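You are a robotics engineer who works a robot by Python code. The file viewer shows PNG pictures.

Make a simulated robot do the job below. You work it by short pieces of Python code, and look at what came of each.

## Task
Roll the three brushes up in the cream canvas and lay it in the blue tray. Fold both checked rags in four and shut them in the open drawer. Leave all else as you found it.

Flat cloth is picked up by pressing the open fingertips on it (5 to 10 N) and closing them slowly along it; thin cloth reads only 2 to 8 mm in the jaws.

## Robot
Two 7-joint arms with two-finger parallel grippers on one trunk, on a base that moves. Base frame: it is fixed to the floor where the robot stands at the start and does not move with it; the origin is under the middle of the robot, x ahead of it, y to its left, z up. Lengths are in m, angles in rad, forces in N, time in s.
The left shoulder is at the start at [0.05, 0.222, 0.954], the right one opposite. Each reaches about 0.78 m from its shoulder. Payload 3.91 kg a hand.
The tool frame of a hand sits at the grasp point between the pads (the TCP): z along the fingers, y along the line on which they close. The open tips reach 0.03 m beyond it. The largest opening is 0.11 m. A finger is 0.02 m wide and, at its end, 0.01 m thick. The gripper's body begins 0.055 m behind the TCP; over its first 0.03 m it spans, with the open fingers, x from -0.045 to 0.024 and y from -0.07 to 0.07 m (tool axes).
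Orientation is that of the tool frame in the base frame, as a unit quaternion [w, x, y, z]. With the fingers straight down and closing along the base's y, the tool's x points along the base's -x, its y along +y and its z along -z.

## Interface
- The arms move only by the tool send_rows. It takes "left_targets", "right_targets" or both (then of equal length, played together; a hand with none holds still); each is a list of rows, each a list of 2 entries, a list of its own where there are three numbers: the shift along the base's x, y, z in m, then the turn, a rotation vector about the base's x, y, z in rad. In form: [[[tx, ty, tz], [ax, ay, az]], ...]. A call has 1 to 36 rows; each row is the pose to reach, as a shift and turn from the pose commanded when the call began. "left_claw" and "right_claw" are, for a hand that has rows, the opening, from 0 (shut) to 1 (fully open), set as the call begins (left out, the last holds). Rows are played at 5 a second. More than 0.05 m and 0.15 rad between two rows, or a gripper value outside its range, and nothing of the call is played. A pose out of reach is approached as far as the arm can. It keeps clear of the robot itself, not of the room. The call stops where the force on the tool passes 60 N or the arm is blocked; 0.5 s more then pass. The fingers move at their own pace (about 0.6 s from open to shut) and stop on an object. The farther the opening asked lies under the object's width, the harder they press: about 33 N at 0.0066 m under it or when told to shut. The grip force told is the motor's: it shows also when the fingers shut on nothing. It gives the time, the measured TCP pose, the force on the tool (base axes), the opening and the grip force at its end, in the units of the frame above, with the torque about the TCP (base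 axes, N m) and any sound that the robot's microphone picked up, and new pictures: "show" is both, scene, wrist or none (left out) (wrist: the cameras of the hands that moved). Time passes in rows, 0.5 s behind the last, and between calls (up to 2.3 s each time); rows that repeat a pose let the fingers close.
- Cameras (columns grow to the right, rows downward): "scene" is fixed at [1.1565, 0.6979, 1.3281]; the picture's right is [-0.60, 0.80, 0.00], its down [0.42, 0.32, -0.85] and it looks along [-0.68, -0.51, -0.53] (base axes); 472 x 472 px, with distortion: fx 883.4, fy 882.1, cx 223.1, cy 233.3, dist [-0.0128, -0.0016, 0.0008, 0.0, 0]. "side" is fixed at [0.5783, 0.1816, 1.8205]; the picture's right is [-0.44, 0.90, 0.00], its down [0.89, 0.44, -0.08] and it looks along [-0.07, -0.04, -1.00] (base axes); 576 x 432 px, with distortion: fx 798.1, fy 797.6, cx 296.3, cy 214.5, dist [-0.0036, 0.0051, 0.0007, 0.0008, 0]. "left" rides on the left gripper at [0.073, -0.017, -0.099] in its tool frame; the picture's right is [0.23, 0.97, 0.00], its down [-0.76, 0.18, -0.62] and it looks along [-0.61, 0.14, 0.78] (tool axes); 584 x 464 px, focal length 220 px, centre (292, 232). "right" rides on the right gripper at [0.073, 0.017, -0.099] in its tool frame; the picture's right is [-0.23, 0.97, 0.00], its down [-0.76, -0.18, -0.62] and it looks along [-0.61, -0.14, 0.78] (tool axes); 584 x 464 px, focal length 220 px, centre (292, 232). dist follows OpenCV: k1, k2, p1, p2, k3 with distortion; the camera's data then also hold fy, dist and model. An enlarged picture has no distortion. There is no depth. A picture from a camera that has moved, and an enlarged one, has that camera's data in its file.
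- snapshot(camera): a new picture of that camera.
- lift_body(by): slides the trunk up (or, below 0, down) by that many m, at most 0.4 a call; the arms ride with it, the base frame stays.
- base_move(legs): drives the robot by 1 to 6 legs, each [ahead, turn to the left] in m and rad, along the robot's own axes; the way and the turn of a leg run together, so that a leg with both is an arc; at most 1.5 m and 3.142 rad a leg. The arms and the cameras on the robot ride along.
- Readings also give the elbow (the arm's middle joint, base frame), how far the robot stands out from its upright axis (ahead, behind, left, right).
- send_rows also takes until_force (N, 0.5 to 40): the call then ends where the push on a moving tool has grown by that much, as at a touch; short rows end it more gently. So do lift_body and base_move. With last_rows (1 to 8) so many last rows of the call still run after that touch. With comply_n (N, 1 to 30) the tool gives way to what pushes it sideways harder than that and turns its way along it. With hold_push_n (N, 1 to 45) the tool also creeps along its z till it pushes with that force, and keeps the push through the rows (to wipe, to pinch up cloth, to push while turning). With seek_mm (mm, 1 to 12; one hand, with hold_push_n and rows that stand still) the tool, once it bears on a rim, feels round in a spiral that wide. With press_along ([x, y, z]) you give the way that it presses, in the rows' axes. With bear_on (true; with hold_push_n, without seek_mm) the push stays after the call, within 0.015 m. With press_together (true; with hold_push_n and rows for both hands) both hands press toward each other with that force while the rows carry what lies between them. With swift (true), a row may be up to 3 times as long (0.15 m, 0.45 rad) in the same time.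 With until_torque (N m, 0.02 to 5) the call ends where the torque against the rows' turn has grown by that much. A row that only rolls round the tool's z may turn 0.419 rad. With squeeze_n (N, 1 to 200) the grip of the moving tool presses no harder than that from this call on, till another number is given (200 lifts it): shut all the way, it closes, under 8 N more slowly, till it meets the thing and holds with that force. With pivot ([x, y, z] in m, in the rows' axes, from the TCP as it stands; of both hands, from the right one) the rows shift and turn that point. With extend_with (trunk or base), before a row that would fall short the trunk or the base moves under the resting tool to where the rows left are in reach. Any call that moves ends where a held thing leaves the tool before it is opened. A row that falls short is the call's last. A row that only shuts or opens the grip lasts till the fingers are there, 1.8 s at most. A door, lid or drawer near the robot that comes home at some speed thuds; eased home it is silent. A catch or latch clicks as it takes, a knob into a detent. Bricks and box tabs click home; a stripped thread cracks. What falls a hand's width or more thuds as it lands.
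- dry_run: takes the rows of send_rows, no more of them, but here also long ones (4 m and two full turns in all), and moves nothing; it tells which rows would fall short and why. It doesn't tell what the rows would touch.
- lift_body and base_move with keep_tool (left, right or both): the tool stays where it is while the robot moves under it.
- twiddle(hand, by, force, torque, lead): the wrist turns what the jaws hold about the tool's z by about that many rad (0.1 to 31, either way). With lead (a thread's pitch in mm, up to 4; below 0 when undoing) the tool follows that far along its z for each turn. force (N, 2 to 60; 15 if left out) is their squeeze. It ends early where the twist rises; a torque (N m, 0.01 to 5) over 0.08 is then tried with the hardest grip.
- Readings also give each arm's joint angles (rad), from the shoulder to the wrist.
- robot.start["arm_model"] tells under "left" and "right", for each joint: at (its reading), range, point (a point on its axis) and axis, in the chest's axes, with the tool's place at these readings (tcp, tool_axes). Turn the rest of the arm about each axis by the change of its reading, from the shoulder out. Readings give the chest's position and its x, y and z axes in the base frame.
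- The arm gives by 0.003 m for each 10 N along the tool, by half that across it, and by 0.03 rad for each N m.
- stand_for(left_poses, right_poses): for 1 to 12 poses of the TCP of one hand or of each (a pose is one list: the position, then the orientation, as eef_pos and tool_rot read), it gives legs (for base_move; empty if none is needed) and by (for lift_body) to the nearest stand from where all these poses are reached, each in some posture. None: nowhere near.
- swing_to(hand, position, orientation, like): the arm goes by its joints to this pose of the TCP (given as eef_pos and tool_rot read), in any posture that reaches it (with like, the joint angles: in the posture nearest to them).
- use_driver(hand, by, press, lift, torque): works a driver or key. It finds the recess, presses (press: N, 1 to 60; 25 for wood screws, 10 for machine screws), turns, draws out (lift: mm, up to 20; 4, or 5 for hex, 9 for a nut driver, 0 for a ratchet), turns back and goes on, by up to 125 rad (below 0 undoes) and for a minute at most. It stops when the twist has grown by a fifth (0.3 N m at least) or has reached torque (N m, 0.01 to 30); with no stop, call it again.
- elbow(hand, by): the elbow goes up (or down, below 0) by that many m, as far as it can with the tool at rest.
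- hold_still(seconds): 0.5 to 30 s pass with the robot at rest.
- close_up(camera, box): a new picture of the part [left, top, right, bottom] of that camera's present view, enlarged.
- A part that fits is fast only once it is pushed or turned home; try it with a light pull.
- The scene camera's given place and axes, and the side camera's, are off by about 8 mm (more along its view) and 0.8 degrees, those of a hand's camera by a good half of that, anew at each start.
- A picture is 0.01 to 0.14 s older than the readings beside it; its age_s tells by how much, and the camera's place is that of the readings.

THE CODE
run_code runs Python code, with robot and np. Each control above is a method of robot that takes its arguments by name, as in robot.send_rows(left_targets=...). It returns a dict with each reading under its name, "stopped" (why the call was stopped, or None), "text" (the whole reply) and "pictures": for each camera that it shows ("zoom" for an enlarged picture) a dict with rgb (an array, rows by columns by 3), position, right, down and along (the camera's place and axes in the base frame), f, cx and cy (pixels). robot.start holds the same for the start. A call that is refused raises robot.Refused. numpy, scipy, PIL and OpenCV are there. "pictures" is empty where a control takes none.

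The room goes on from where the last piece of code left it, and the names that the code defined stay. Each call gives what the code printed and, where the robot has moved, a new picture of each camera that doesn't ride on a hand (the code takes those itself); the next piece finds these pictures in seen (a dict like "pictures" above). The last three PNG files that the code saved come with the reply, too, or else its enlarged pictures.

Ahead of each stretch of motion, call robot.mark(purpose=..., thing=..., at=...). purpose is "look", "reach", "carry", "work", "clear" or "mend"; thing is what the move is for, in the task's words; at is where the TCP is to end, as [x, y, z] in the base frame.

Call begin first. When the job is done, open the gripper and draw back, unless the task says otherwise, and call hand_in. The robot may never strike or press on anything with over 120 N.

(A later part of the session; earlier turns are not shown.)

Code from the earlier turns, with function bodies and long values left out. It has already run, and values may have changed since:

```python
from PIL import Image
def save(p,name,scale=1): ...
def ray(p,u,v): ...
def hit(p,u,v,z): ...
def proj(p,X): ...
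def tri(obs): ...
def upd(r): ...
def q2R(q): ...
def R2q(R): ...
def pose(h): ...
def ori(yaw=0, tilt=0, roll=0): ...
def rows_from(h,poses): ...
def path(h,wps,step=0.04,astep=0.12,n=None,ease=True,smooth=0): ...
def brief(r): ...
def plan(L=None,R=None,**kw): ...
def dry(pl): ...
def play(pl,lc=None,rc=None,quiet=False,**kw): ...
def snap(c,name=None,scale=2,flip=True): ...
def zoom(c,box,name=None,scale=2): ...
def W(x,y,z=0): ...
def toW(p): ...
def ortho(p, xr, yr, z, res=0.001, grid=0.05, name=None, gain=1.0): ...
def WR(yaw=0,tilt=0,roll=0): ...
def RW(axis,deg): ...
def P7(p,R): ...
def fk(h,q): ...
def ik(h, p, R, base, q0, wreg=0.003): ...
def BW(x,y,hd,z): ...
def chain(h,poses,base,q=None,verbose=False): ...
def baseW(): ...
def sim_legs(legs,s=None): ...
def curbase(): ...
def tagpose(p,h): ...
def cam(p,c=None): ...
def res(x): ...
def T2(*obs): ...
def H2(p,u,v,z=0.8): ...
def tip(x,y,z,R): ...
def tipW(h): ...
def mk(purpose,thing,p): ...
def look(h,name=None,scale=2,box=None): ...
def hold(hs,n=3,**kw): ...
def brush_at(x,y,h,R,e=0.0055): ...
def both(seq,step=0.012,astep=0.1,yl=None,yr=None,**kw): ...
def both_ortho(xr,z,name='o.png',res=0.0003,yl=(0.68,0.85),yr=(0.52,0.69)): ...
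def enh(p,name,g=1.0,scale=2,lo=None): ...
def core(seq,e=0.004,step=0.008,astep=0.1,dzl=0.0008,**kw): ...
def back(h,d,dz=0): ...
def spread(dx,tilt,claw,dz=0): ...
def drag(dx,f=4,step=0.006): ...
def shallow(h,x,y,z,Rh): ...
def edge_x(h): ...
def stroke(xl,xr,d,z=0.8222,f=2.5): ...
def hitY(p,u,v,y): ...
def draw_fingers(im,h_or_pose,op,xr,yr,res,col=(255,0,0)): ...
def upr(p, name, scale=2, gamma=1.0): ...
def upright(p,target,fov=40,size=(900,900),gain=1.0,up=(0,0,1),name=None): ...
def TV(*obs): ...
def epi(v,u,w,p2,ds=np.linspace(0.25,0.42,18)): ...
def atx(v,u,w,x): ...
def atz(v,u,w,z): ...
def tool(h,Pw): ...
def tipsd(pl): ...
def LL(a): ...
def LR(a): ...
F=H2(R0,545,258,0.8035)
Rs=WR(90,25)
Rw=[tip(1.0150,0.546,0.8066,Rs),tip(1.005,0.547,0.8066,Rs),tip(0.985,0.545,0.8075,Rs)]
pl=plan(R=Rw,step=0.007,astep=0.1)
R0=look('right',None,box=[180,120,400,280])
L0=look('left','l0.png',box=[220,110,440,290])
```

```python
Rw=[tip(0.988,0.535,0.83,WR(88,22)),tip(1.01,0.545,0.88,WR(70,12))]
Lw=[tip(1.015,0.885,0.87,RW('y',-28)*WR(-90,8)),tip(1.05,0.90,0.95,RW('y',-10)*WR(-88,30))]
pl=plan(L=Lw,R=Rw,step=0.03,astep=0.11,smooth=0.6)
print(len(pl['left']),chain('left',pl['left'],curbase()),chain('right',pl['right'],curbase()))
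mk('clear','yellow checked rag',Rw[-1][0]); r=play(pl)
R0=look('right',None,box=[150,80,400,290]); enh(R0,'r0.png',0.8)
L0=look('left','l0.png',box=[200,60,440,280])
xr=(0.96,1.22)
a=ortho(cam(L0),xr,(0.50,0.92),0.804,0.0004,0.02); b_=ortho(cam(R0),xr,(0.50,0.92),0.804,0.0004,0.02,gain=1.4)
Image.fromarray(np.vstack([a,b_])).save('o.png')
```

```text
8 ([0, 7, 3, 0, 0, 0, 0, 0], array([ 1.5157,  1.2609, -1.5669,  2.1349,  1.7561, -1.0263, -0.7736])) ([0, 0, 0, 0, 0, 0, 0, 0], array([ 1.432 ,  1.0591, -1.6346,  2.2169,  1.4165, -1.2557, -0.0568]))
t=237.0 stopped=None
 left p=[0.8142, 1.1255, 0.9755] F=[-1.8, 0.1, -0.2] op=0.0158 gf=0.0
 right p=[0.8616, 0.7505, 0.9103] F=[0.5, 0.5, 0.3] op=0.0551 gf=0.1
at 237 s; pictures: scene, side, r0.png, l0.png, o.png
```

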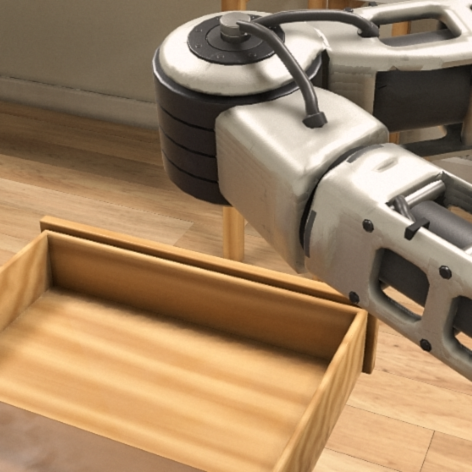

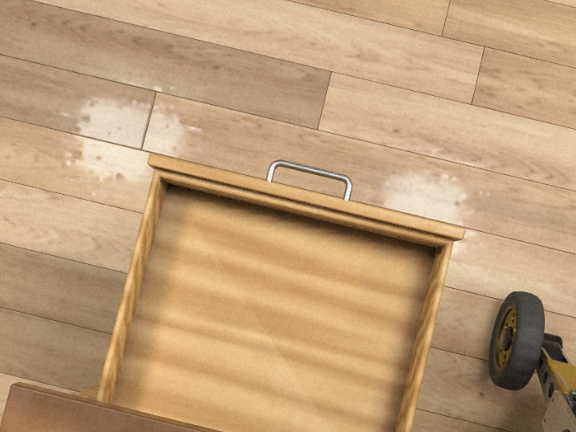

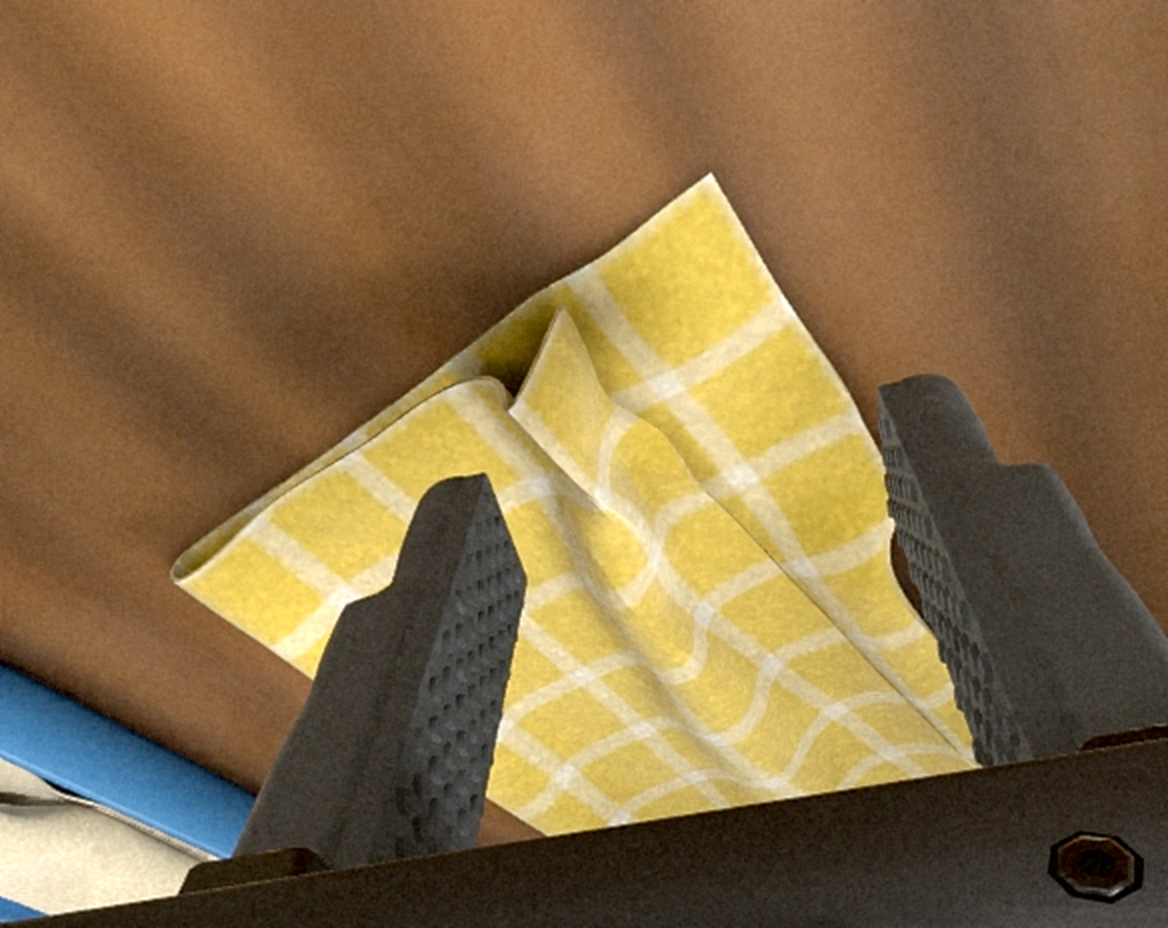

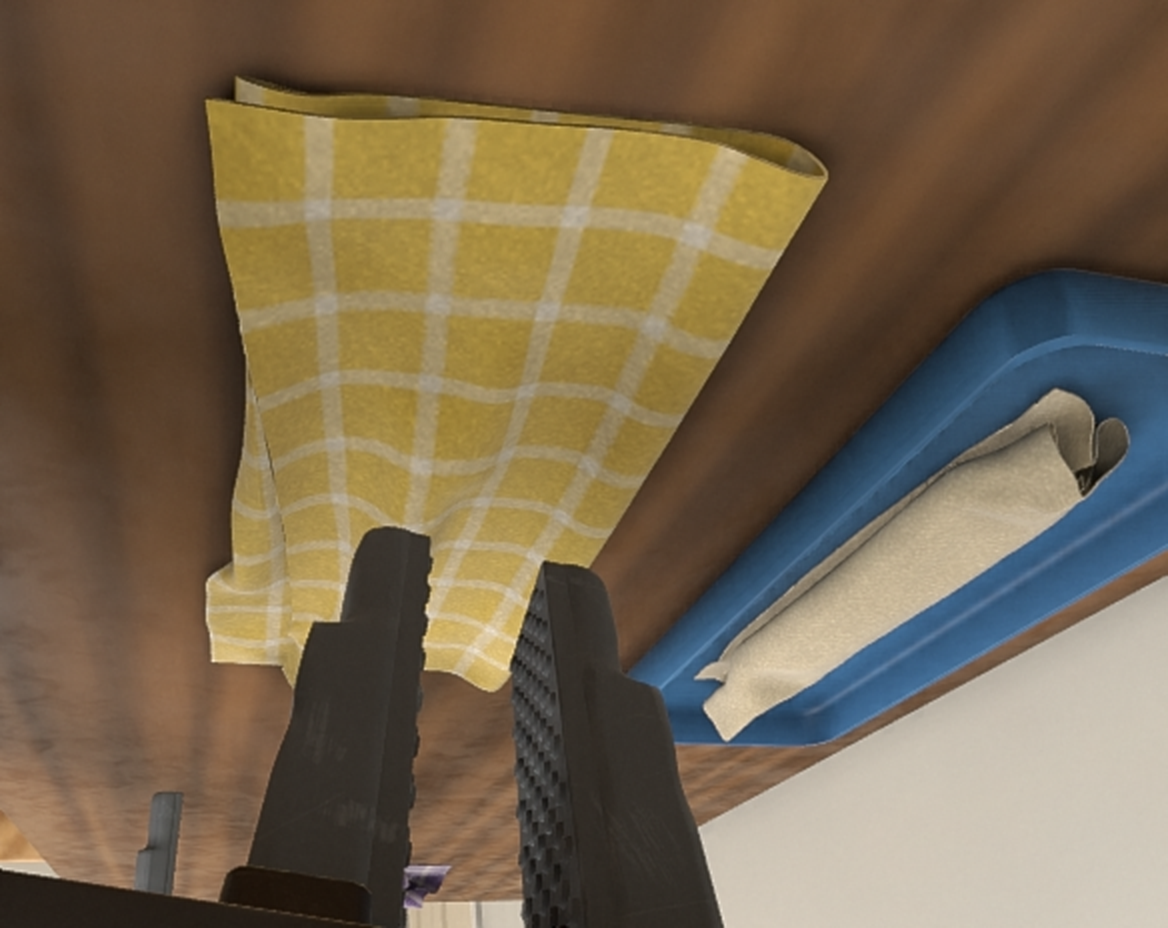

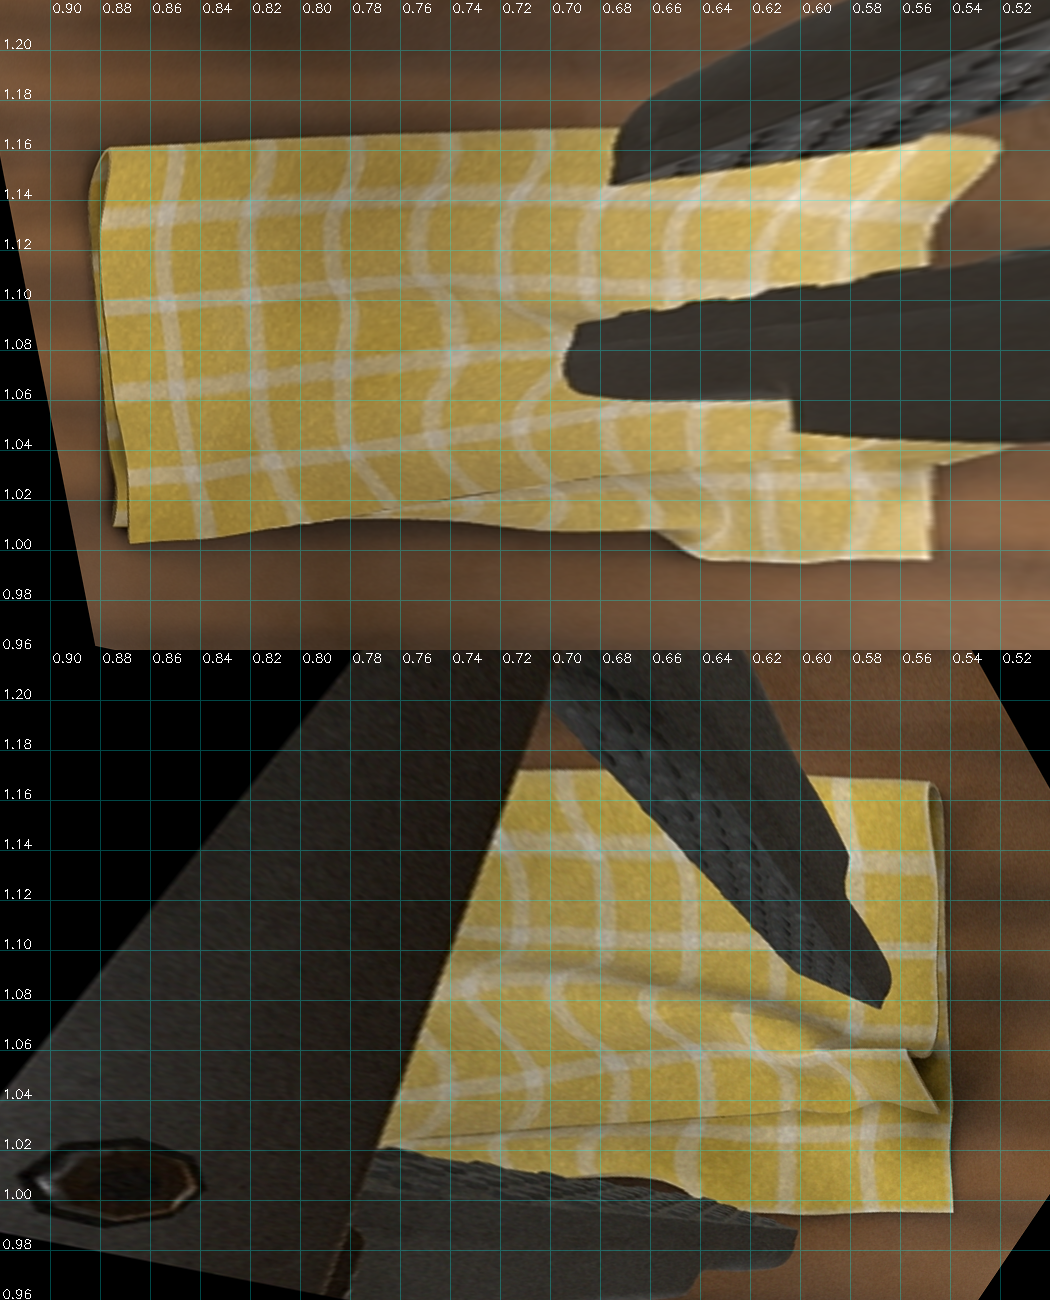

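```python
Rs=WR(90)
Rw=[tip(1.055,0.595,0.85,WR(86,3)),tip(1.0635,0.603,0.825,Rs),tip(1.0635,0.603,0.8035,Rs)]
pl=plan(R=Rw,step=0.02,astep=0.1,smooth=0.5)
print(len(pl['right']),chain('right',pl['right'],curbase()))
mk('mend','yellow checked rag',Rw[-1][0]); r=play(pl,rc=0.036/0.11,quiet=True)
r=hold(['right'],2,hold_push_n=4); print(tipW('right'))
R0=look('right',None,box=[200,90,400,260]); enh(R0,'r1.png',0.8)
L0=look('left','l0.png',box=[220,150,360,270])
```

```text
8 ([0, 0, 0, 0, 0, 0, 0, 0], array([ 1.3811,  0.5916, -1.7639,  1.7908,  1.3455, -1.3176, -0.3287]))
t=239.5 stopped=None
 left p=[0.8137, 1.1251, 0.9753] F=[-1.5, -0.4, -0.3] op=0.0158 gf=0.0
 right p=[0.9026, 0.8251, 0.8322] F=[0.3, -0.6, 2.8] op=0.036 gf=0.1
[1.064  0.6029 0.8022]
at 240 s; pictures: scene, side, r1.png, l0.png
```

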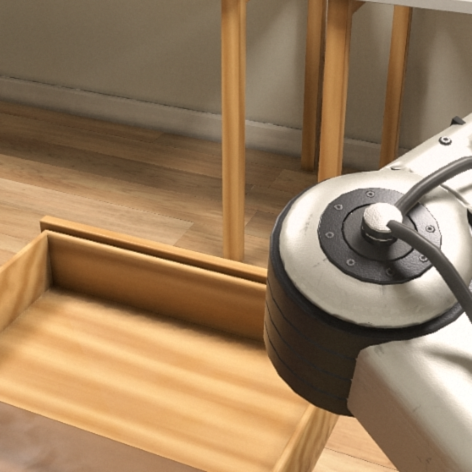

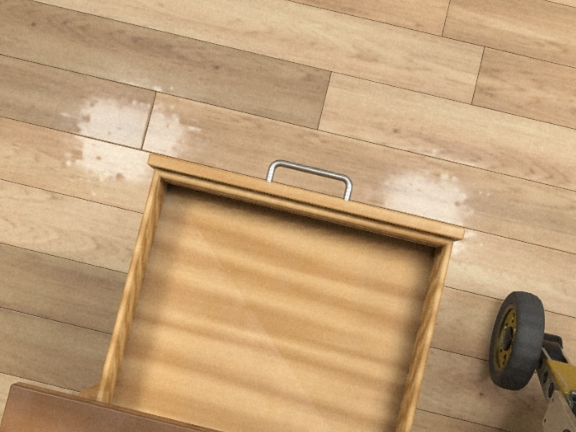

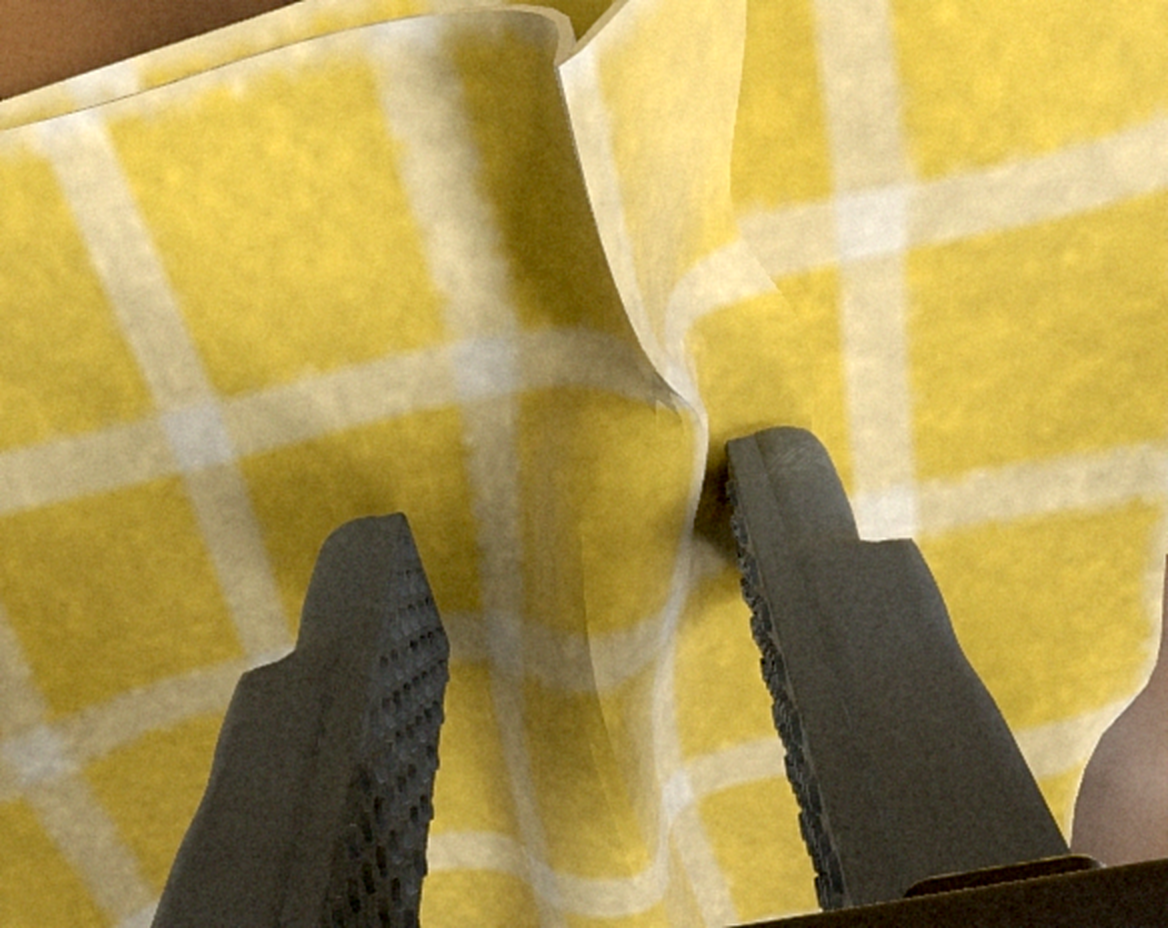

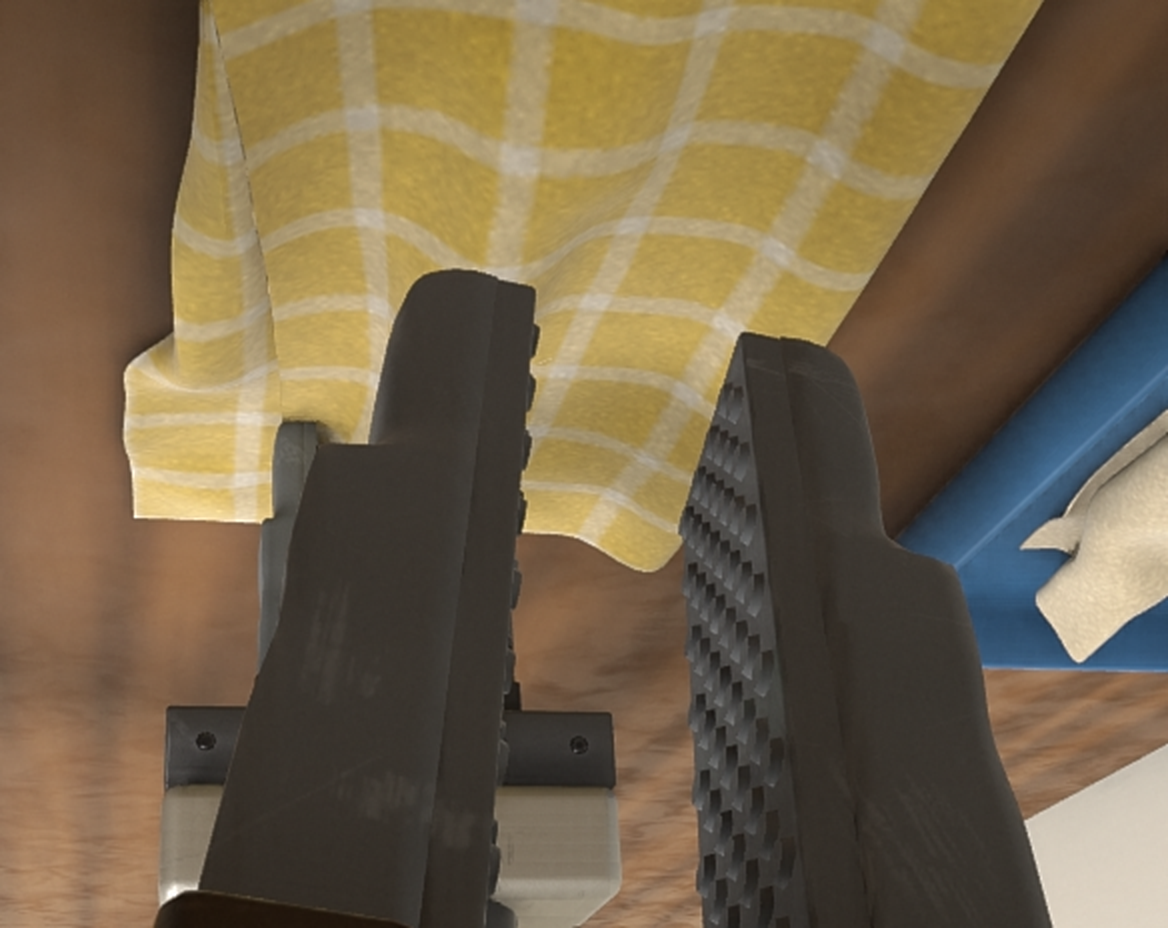

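```python
p,R=pose('right'); t=(p+W(-0.012,0,-0.0005)-W(0,0,0),R)
mk('mend','yellow checked rag',t[0])
r=play({'right':path('right',[t],n=2,ease=False)+[t]},rc=0.066/0.11,hold_push_n=3.5); print(tipW('right'))
R0=look('right',None,box=[160,40,440,270]); enh(R0,'r1.png',0.8)
L0=look('left','l0.png',box=[220,150,360,270])
```

```text
t=240.4 stopped=None
 left p=[0.8137, 1.1252, 0.9753] F=[-1.7, -0.3, -0.4] op=0.0158 gf=0.0
 right p=[0.891, 0.8224, 0.8321] F=[1.3, 0.6, 1.4] op=0.0657 gf=0.1
[1.0521 0.6029 0.8021]
at 240 s; pictures: scene, side, r1.png, l0.png
```

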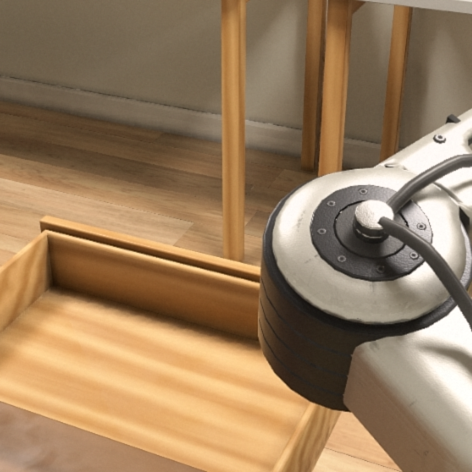

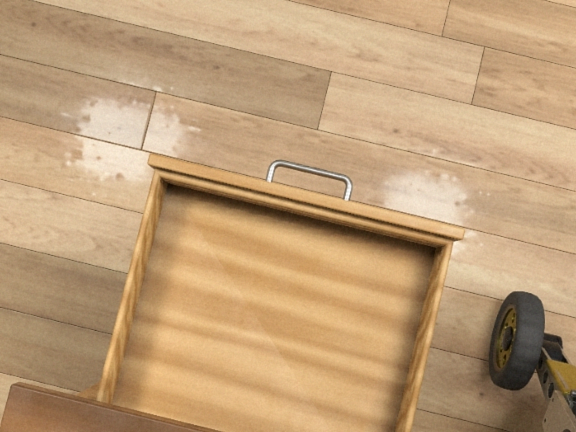

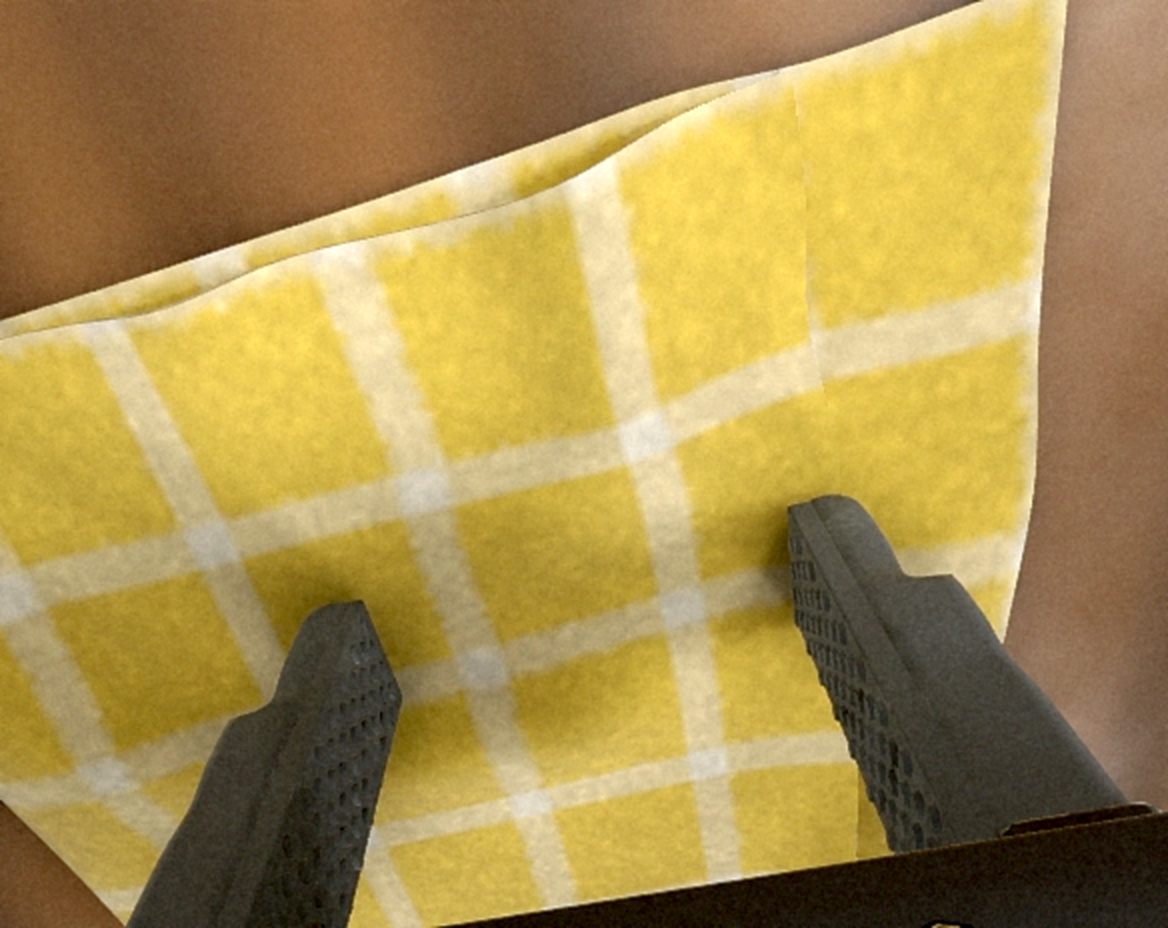

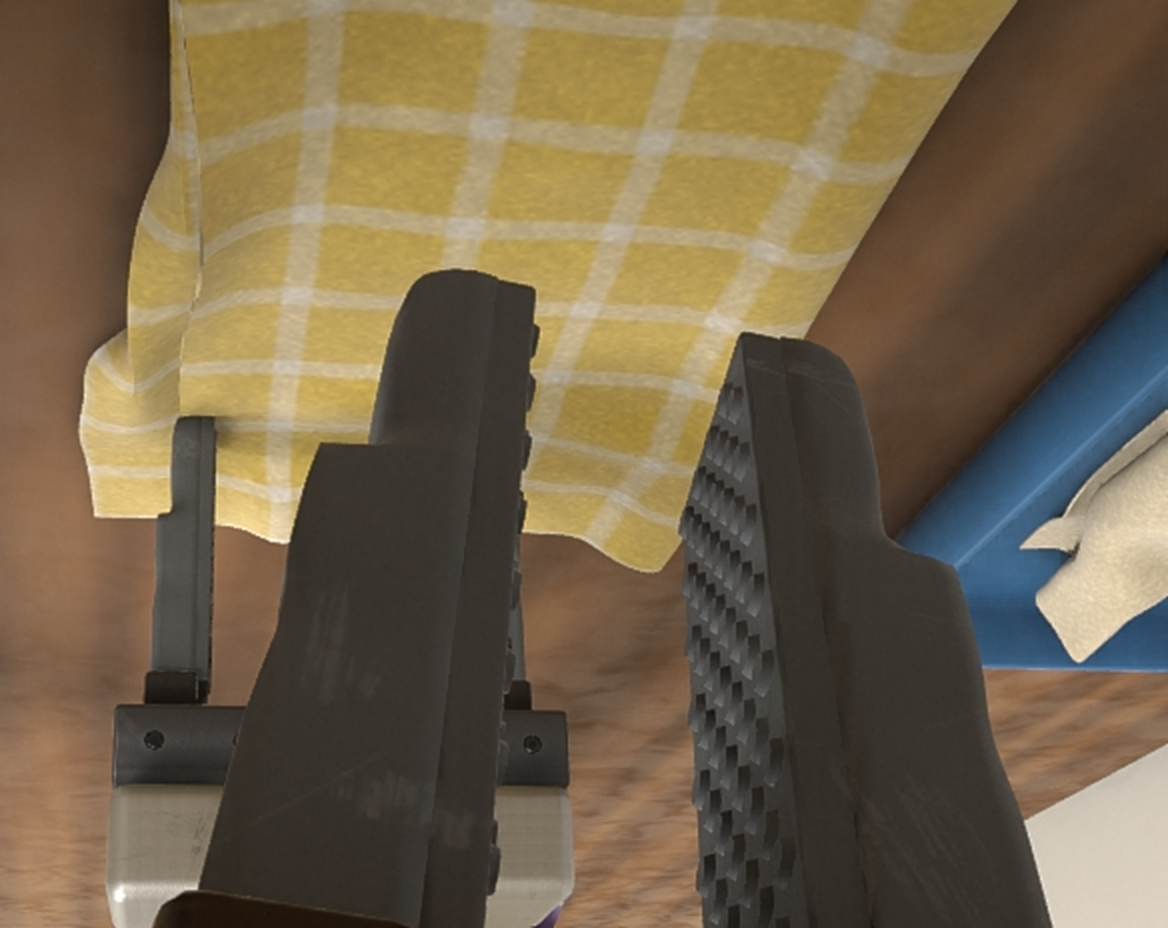

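```python
Rs=WR(2,10)
Rw=[tip(1.052,0.604,0.825,WR(88)),tip(1.065,0.66,0.875,WR(45,5)),tip(1.075,0.708,0.885,Rs)]
pl=plan(R=Rw,step=0.03,astep=0.13,smooth=0.6)
print(len(pl['right']),chain('right',pl['right'],curbase()))
mk('reach','yellow checked rag',tip(1.085,0.708,0.803,WR(2))[0]); r=play(pl,rc=0.066/0.11)
R0=look('right'); enh(R0,'r0.png',0.8)
L0=look('left','l0.png',box=[200,60,440,280])
xr=(0.96,1.22)
a=ortho(cam(L0),xr,(0.50,0.92),0.804,0.0004,0.02); b_=ortho(cam(R0),xr,(0.50,0.92),0.804,0.0004,0.02,gain=1.4)
Image.fromarray(np.vstack([a,b_])).save('o.png')
```

```text
14 ([0, 0, 0, 0, 0, 0, 0, 0, 0, 0, 0, 0, 0, 0], array([ 1.4191,  0.3207, -1.5702,  1.7906,  1.2471, -1.5332,  1.4413]))
t=243.5 stopped=None
 left p=[0.8138, 1.1251, 0.9752] F=[-2.2, -0.4, -0.6] op=0.0158 gf=0.0
 right p=[0.8847, 0.9289, 0.9133] F=[-0.1, -0.5, 1.6] op=0.0661 gf=0.1
at 244 s; pictures: scene, side, r0.png, l0.png, o.png
```

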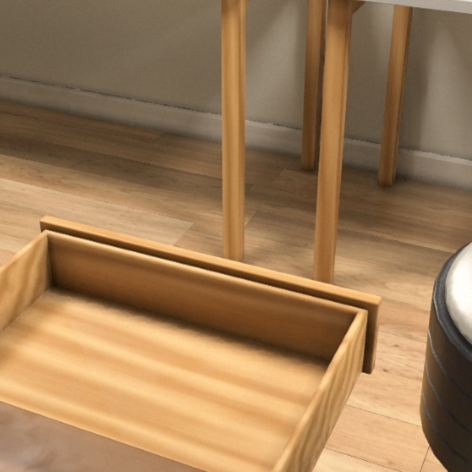

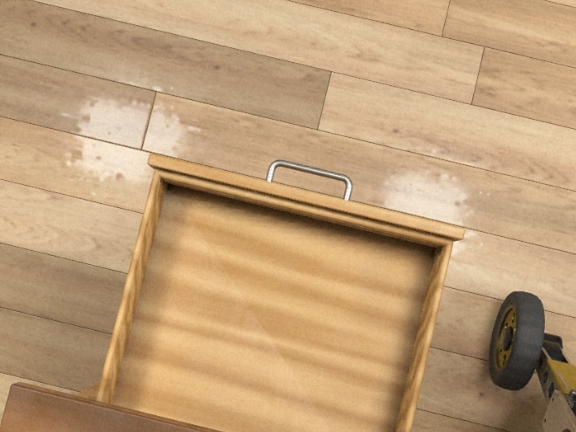

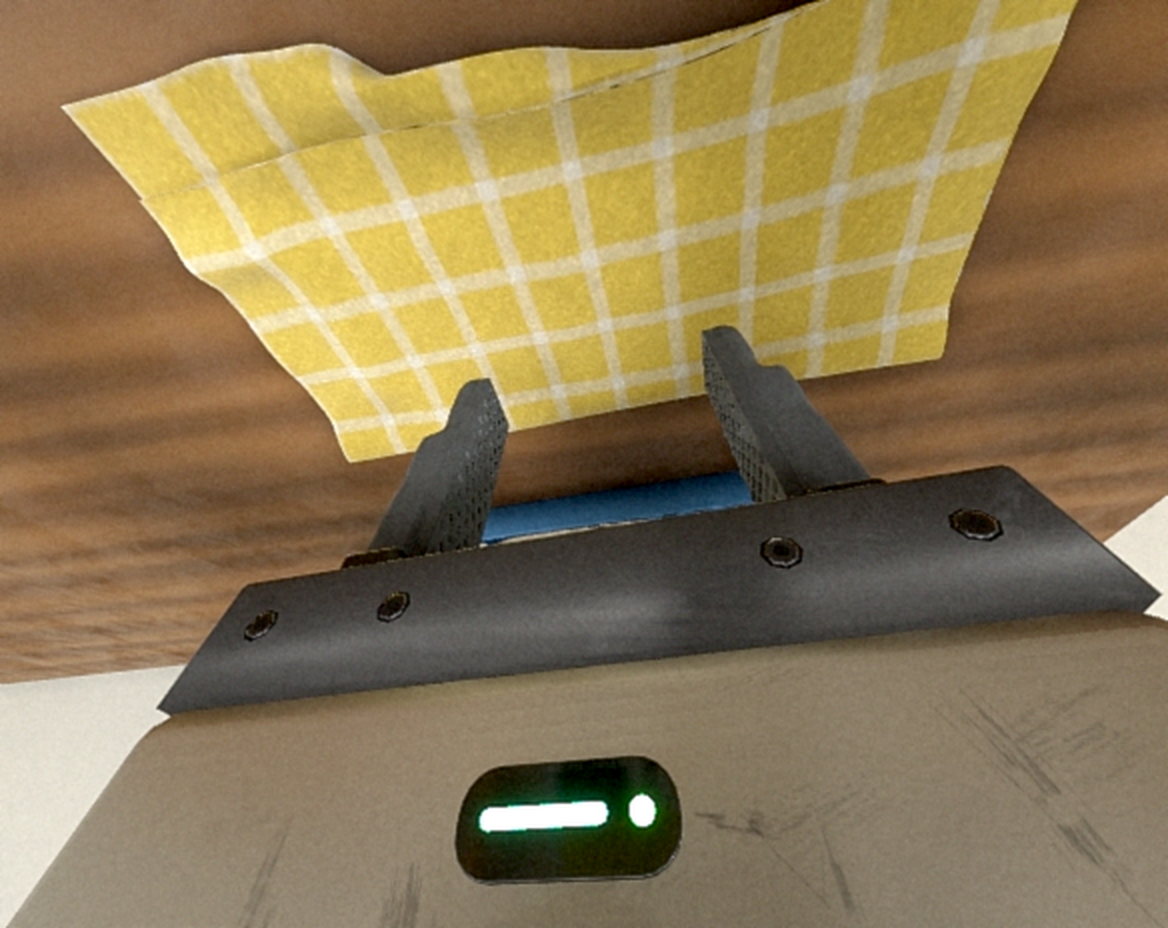

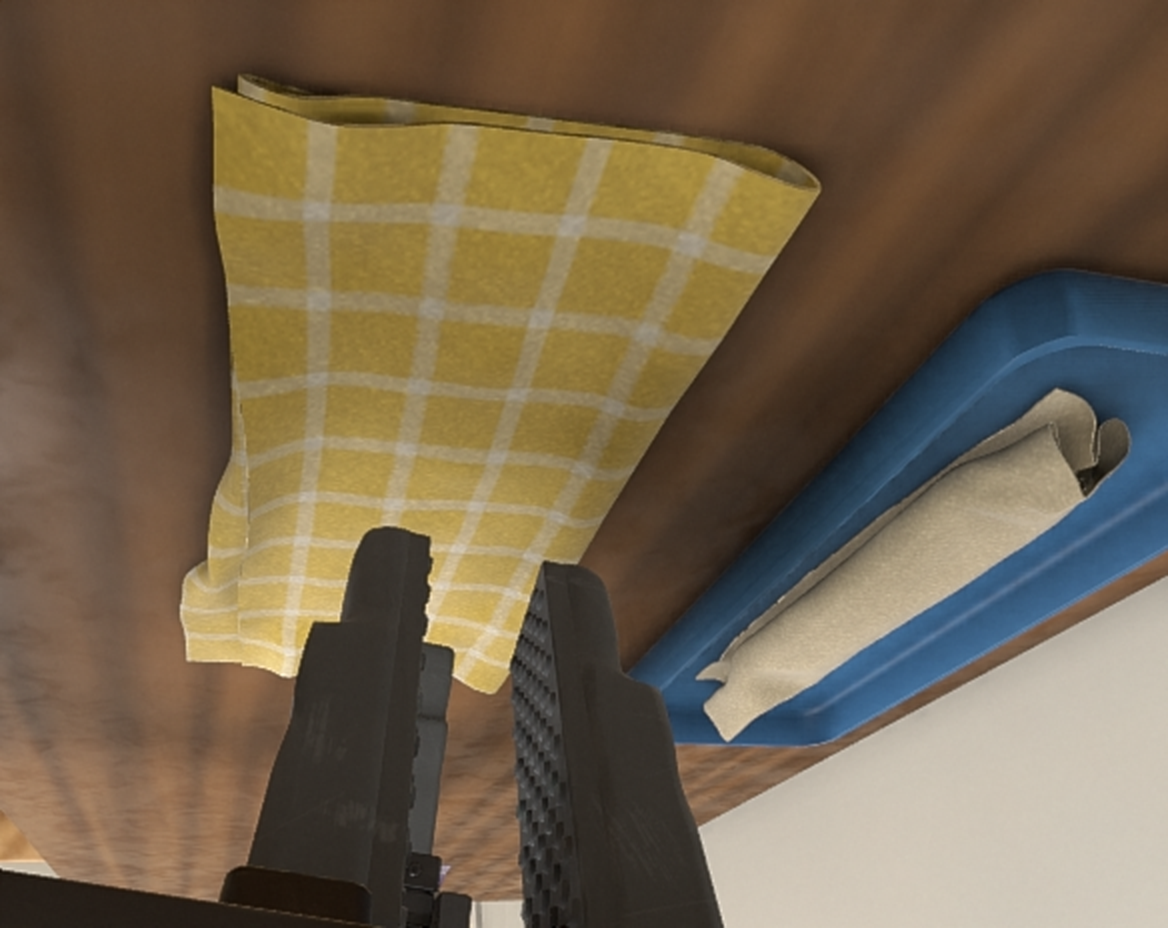

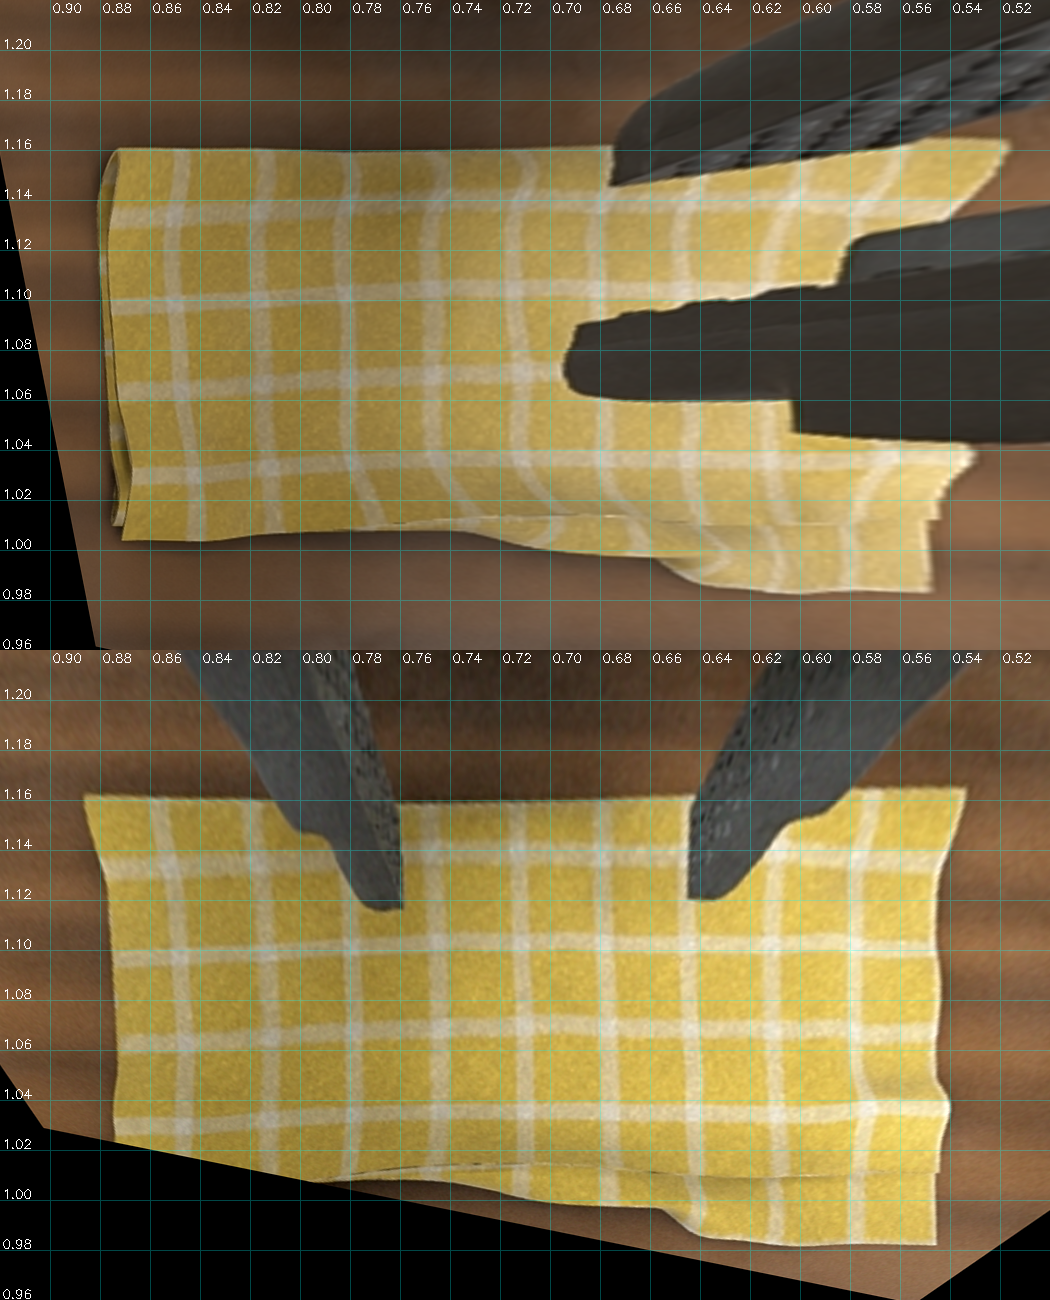

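```python
Rs=WR(0)
Rw=[tip(1.079,0.710,0.83,Rs),tip(1.079,0.710,0.8035,Rs)]
pl=plan(R=Rw,step=0.02,astep=0.1)
mk('reach','yellow checked rag',Rw[-1][0]); r=play(pl,rc=0.052/0.11,quiet=True)
r=hold(['right'],3,hold_push_n=8); print(tipW('right'))
r=hold(['right'],8,rc=0,hold_push_n=8,squeeze_n=25); print(tipW('right'))
R0=look('right'); enh(R0,'r0.png',0.8)
L0=look('left','l0.png',box=[200,60,440,280])
```

```text
t=245.8 stopped=None
 left p=[0.8134, 1.1249, 0.9757] F=[-1.9, -0.4, -0.4] op=0.0158 gf=0.0
 right p=[0.8929, 0.9327, 0.8316] F=[-0.2, -2.0, 8.7] op=0.052 gf=0.1
[1.0787 0.7099 0.8016]
t=249.0 stopped=None
 left p=[0.8134, 1.125, 0.9756] F=[-2.1, -0.4, -0.4] op=0.0158 gf=0.1
 right p=[0.8933, 0.933, 0.8317] F=[1.0, 0.2, 8.0] op=0.0106 gf=22.3
[1.0793 0.7101 0.8017]
at 249 s; pictures: scene, side, r0.png, l0.png
```

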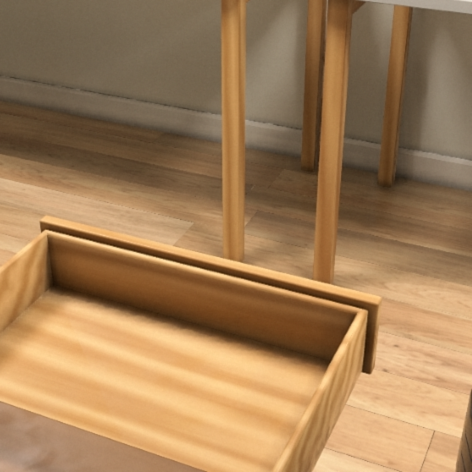

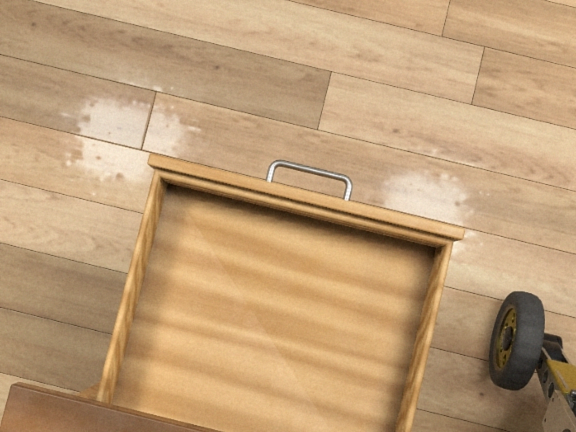

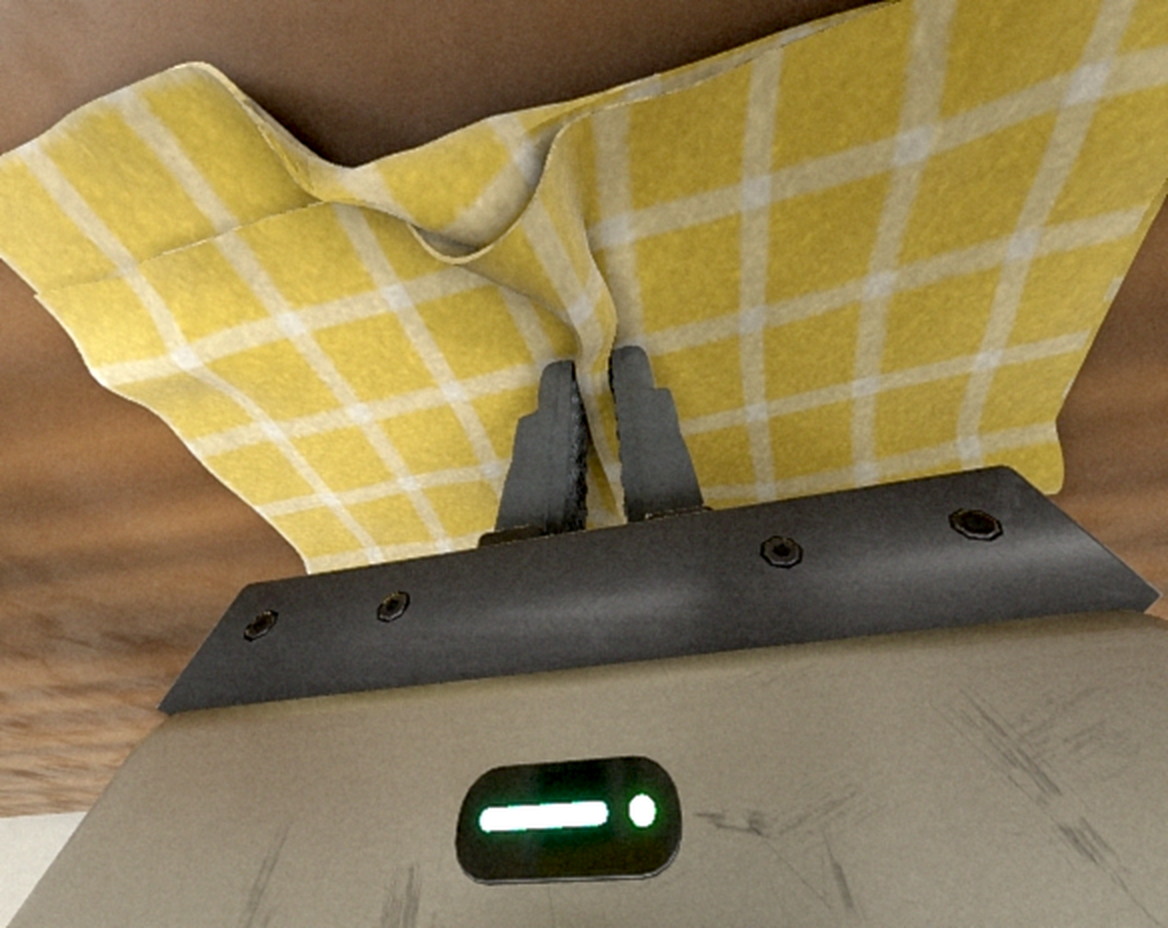

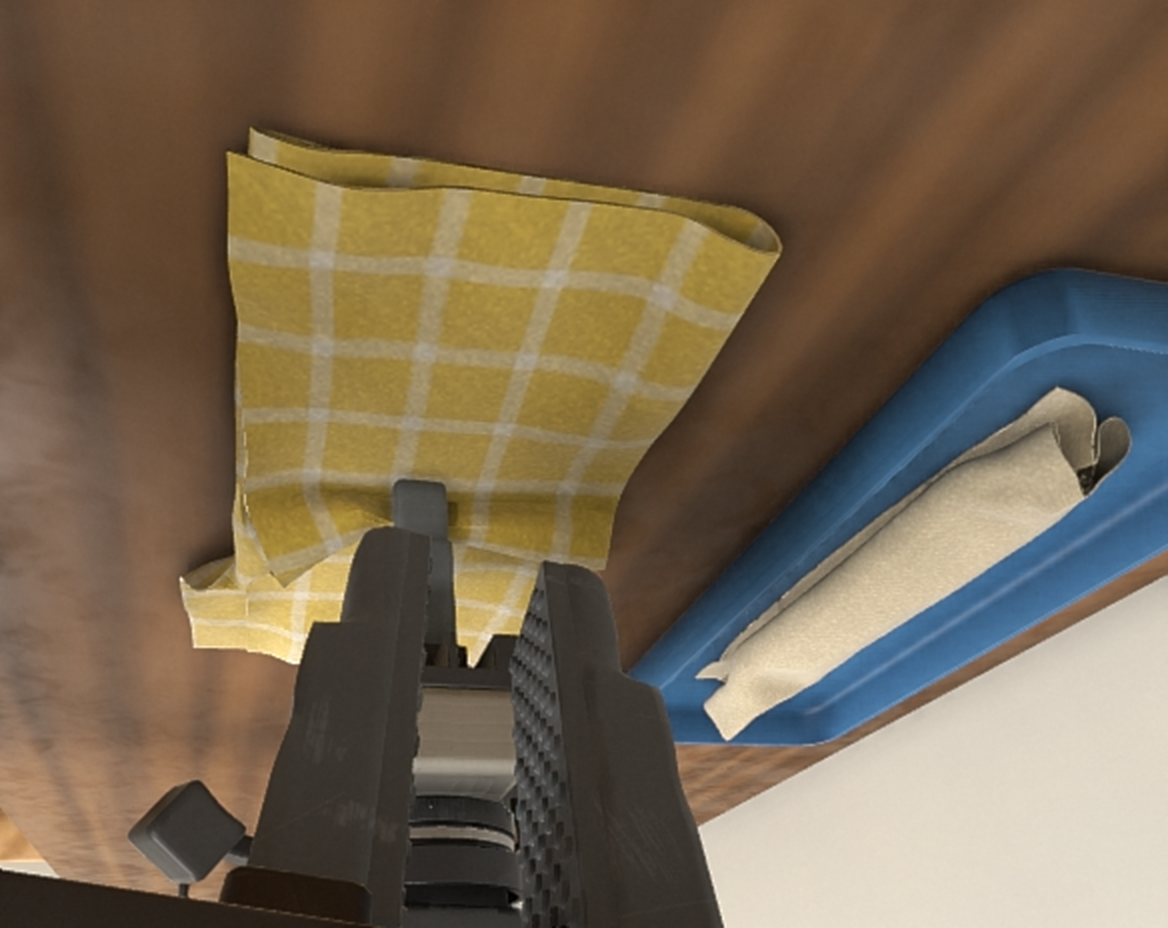

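```python
Rw=[tip(1.079,0.710,0.875,Rs)]
pl=plan(R=Rw,step=0.015)
mk('work','yellow checked rag',Rw[-1][0]); r=play(pl,rc=0,squeeze_n=40)
R0=look('right'); enh(R0,'r0.png',0.8)
L0=look('left','l0.png',box=[200,60,440,280])
```

```text
t=250.6 stopped=None
 left p=[0.8138, 1.1251, 0.9754] F=[-2.0, -0.8, -0.3] op=0.0158 gf=0.2
 right p=[0.8931, 0.9327, 0.9015] F=[-0.5, 0.4, -0.5] op=0.0104 gf=21.9
at 251 s; pictures: scene, side, r0.png, l0.png
```

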